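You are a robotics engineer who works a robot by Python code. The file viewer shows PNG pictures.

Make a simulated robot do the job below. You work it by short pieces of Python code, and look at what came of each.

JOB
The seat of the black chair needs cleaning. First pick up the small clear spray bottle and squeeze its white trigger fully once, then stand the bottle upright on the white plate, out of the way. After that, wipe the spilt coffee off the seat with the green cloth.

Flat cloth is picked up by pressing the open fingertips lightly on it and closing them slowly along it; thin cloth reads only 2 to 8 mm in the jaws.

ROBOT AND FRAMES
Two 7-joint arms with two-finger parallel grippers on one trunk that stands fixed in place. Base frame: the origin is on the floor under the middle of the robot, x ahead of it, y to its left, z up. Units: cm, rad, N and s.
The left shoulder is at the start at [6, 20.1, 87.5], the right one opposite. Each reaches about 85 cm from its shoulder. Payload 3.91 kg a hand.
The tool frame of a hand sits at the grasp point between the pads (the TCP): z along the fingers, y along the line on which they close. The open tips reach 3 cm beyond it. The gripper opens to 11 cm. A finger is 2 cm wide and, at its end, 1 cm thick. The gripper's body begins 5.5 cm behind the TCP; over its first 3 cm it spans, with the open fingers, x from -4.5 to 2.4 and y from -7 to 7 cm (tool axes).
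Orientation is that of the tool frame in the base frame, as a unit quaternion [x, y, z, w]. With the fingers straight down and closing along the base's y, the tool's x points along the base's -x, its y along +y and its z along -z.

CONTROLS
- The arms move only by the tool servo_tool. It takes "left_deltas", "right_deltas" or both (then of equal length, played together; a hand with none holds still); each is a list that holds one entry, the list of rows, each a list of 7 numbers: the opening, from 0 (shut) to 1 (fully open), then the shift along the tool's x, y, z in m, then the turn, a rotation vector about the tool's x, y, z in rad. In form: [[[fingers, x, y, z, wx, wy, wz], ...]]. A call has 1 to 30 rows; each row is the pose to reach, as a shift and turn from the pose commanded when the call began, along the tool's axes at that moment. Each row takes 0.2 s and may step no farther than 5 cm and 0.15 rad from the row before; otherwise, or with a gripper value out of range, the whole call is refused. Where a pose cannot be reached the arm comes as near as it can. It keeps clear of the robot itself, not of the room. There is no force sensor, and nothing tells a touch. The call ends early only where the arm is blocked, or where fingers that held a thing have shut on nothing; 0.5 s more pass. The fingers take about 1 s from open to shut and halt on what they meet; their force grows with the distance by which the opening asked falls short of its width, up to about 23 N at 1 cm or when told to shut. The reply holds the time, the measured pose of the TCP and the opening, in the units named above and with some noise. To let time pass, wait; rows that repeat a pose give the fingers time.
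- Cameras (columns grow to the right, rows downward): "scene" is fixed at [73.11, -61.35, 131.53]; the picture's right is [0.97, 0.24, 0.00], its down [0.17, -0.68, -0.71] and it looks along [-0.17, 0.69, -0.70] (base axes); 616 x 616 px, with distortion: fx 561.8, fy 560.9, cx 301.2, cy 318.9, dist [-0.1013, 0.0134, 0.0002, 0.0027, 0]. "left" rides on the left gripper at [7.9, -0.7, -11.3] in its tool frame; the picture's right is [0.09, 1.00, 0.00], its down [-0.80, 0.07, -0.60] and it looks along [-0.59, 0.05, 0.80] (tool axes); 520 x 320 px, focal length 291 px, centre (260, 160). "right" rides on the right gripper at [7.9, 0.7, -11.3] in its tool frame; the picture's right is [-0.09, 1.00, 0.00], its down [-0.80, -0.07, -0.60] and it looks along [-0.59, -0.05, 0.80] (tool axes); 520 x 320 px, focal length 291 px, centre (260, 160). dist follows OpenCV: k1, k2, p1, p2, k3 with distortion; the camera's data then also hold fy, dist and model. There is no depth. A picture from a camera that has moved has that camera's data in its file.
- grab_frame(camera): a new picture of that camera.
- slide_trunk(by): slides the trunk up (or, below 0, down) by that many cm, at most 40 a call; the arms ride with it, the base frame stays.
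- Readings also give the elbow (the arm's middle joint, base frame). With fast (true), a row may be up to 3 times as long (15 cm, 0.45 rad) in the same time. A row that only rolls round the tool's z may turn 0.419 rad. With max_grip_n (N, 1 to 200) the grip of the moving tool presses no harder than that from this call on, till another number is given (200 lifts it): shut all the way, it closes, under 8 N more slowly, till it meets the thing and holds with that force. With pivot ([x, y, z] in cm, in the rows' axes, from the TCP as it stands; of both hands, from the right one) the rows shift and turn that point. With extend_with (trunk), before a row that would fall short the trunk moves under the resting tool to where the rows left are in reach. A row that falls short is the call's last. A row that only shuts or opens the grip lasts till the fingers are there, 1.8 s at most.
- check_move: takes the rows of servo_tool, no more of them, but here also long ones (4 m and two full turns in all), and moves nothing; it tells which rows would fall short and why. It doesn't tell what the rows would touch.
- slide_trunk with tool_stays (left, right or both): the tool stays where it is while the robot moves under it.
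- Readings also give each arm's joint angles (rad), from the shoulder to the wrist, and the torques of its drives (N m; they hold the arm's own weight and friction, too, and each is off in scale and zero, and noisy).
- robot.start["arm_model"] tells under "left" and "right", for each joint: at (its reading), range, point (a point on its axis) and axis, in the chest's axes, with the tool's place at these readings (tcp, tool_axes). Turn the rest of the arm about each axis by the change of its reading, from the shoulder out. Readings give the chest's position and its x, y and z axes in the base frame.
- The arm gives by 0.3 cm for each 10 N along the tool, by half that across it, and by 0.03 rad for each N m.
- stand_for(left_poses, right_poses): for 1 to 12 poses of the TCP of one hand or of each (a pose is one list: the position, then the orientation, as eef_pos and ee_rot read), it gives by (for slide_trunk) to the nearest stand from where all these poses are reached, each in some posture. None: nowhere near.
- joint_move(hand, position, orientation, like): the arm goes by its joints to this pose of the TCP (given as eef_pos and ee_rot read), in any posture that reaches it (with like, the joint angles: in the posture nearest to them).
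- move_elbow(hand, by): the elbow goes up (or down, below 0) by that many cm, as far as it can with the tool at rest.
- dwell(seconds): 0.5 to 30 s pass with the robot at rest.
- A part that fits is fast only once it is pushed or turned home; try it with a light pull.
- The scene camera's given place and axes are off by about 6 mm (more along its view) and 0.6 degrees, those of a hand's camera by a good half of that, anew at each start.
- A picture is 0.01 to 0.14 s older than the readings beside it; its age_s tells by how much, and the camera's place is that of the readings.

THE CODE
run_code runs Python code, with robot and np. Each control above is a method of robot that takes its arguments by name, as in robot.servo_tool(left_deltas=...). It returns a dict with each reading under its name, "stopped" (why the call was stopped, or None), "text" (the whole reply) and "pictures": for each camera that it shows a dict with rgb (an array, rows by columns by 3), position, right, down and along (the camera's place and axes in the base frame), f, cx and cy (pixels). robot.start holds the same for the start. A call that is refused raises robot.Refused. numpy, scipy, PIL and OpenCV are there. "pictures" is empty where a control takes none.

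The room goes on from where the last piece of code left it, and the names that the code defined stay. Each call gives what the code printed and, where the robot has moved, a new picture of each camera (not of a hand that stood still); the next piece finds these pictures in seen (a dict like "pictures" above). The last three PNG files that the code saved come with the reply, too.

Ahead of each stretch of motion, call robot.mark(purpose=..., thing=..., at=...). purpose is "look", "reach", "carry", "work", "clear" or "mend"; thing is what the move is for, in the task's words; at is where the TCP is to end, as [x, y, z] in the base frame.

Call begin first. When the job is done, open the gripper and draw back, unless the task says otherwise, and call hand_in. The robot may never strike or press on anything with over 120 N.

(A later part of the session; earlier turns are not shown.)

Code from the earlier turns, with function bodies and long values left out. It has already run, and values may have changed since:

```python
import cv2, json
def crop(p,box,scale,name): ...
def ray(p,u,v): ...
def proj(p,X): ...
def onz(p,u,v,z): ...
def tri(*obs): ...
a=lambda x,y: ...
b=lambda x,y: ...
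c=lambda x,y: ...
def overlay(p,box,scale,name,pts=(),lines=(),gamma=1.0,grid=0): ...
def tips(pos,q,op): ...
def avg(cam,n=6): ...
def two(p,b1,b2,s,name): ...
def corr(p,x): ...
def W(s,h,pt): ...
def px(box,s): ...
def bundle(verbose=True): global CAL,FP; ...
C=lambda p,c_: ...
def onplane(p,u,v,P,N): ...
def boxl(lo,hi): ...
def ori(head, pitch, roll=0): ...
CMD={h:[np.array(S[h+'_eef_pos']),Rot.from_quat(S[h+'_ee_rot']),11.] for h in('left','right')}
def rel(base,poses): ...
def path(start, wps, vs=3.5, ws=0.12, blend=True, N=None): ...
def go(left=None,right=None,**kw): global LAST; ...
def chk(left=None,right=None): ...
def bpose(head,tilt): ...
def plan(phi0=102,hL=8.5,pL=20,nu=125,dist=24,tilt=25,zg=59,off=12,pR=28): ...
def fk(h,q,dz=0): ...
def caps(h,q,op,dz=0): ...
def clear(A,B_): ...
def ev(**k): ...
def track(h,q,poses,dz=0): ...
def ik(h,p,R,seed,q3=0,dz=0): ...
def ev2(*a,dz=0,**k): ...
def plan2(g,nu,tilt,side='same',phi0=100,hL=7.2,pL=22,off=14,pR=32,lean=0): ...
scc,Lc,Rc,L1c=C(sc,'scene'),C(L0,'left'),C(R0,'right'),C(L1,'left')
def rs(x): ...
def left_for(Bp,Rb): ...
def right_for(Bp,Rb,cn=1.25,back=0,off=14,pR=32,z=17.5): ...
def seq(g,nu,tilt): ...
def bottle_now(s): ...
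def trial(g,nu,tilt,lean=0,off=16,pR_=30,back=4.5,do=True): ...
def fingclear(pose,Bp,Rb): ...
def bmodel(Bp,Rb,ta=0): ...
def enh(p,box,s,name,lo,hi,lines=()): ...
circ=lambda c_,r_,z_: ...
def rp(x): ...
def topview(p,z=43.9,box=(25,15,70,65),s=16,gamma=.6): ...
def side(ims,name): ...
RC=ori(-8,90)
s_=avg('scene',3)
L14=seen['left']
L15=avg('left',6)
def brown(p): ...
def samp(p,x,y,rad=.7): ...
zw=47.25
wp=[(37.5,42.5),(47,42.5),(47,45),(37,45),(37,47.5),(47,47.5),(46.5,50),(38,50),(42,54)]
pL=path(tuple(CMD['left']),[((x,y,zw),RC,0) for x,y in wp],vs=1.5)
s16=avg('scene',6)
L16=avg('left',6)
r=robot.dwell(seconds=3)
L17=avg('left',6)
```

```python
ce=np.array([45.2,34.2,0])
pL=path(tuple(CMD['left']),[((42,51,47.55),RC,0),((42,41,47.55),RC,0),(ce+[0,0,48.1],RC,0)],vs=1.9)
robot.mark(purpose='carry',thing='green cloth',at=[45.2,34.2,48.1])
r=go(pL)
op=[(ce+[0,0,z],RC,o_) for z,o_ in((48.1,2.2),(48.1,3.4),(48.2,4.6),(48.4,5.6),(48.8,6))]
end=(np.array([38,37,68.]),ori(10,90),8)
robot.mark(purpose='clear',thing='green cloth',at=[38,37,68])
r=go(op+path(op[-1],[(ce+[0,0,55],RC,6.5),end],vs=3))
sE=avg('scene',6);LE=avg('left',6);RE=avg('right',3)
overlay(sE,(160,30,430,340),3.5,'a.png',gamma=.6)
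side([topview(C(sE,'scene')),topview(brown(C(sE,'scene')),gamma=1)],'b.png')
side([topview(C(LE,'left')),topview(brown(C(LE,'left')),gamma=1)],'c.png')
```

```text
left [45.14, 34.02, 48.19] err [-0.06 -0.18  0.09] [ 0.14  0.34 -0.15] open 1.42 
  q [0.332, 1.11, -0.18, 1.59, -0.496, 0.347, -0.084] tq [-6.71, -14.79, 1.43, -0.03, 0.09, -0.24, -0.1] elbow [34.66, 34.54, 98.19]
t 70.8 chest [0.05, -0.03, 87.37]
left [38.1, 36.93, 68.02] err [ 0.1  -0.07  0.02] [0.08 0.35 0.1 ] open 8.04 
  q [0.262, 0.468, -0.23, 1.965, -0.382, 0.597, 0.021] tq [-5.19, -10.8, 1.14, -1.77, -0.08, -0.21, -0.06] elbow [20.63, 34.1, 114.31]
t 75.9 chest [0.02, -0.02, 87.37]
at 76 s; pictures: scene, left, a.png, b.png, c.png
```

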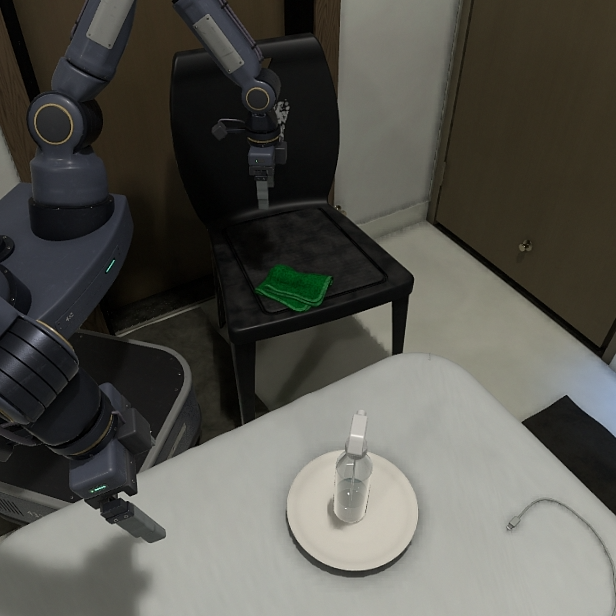

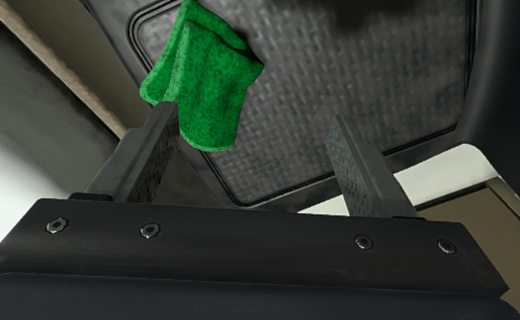

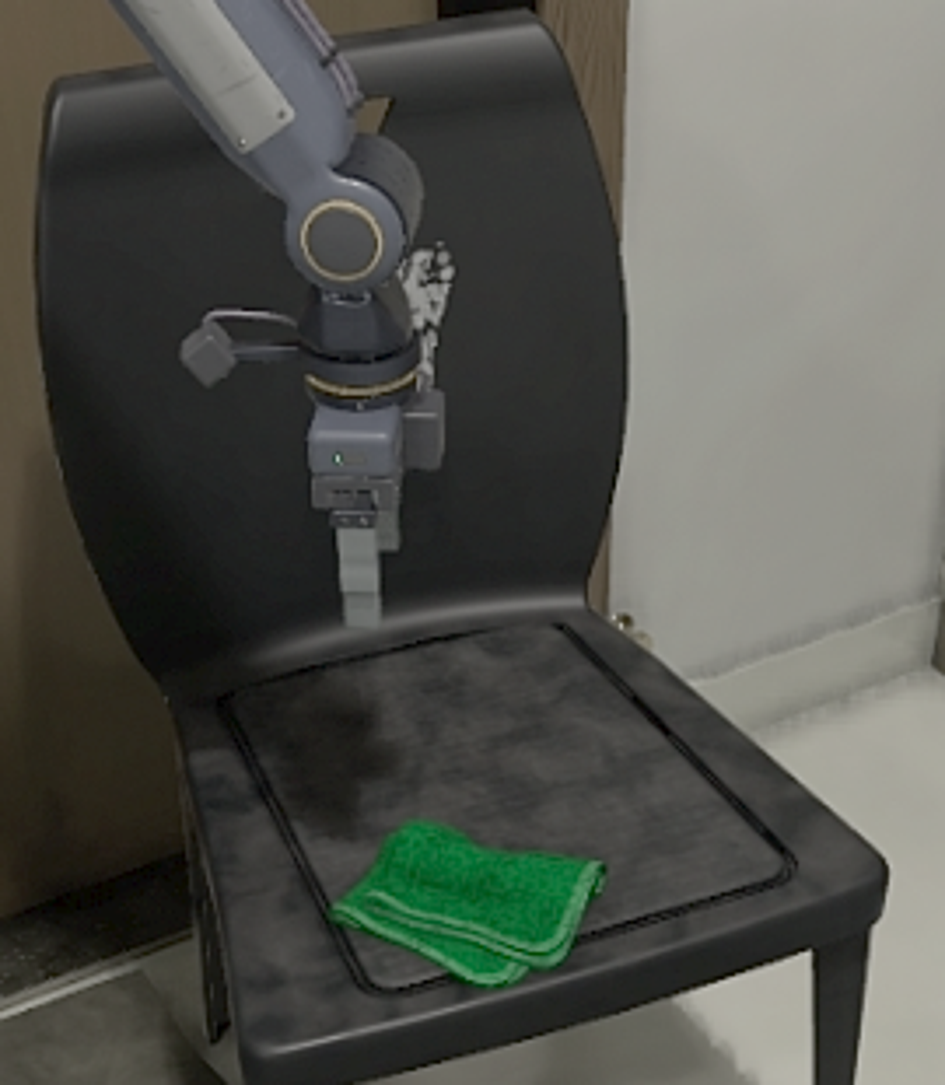

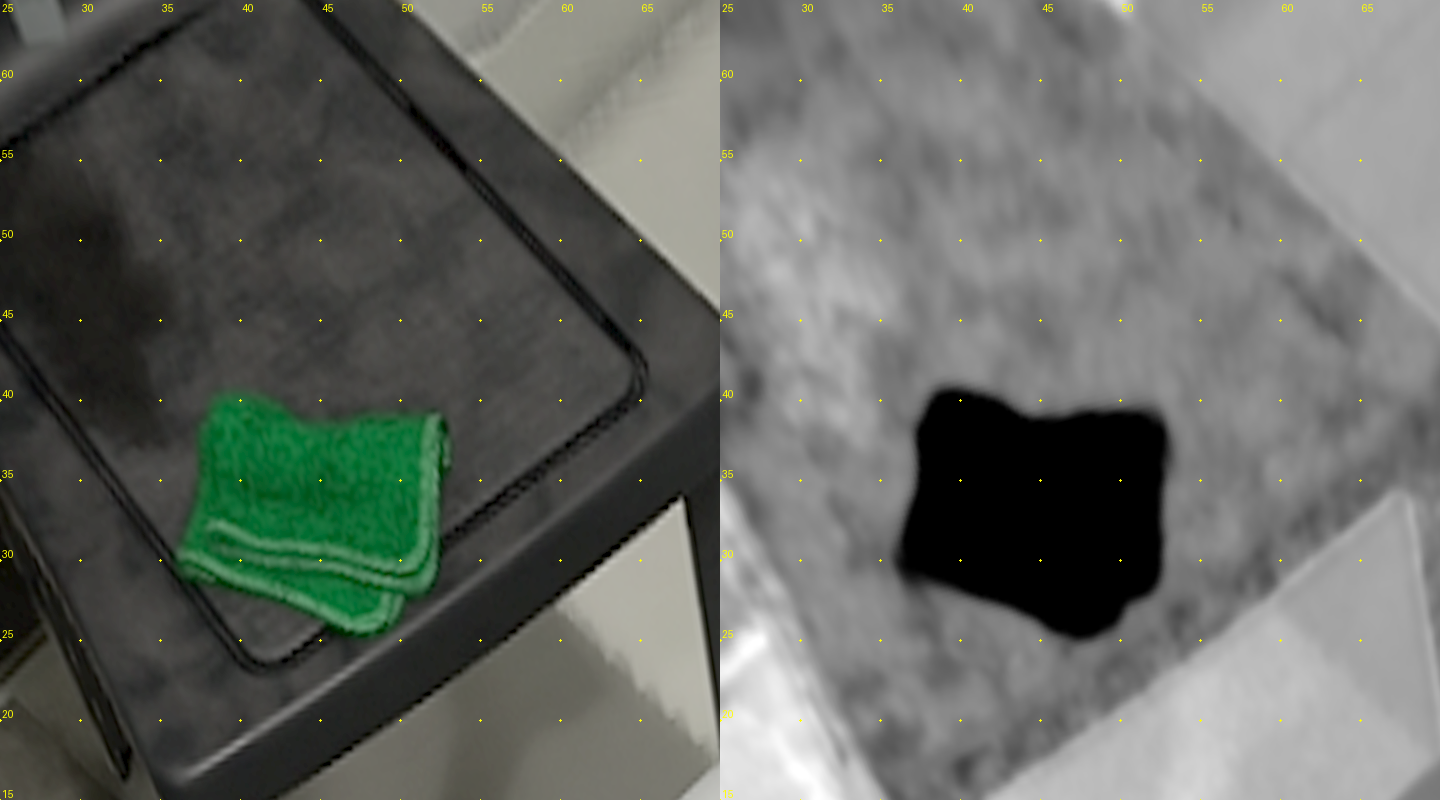

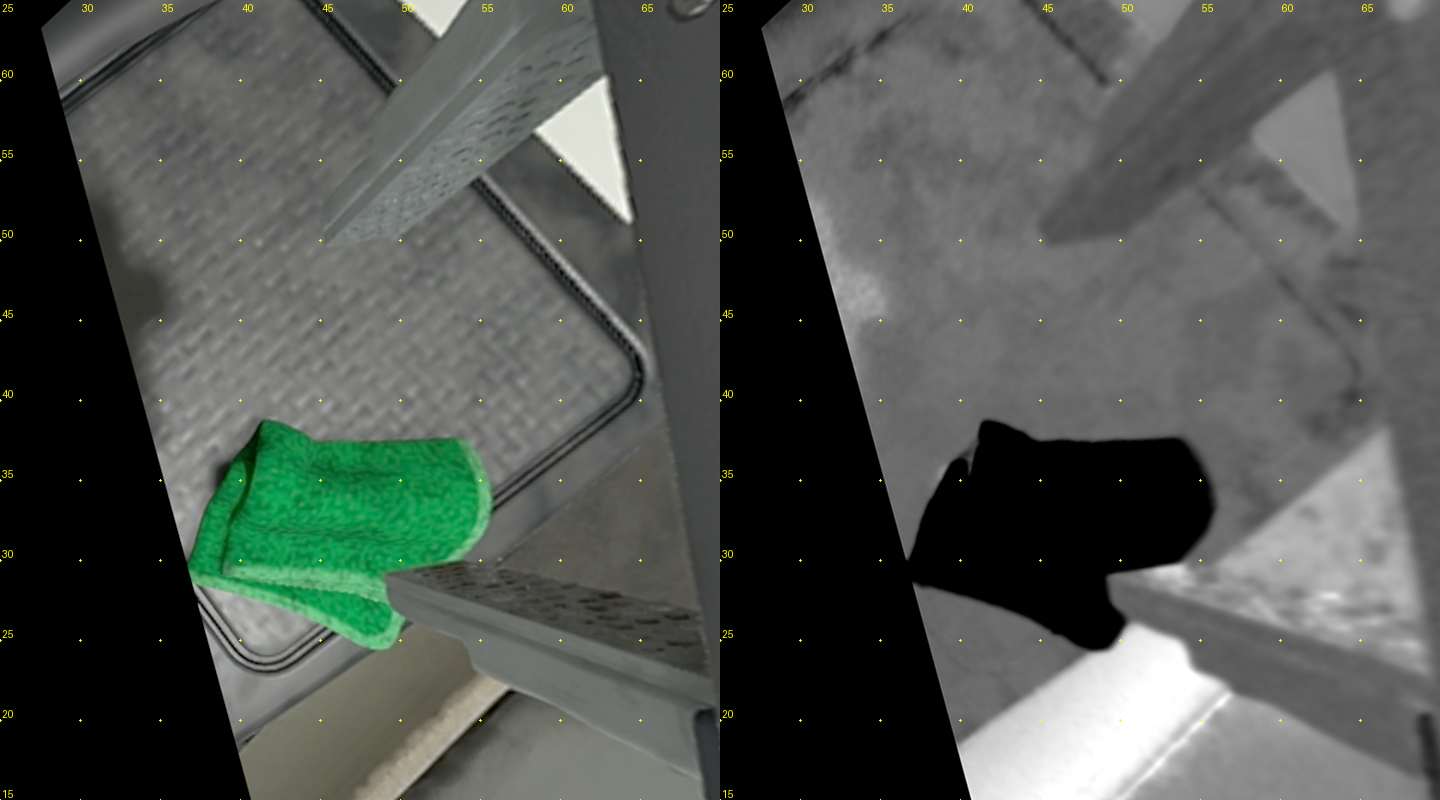

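Request:
hand_in()

```text
Handed in.
```

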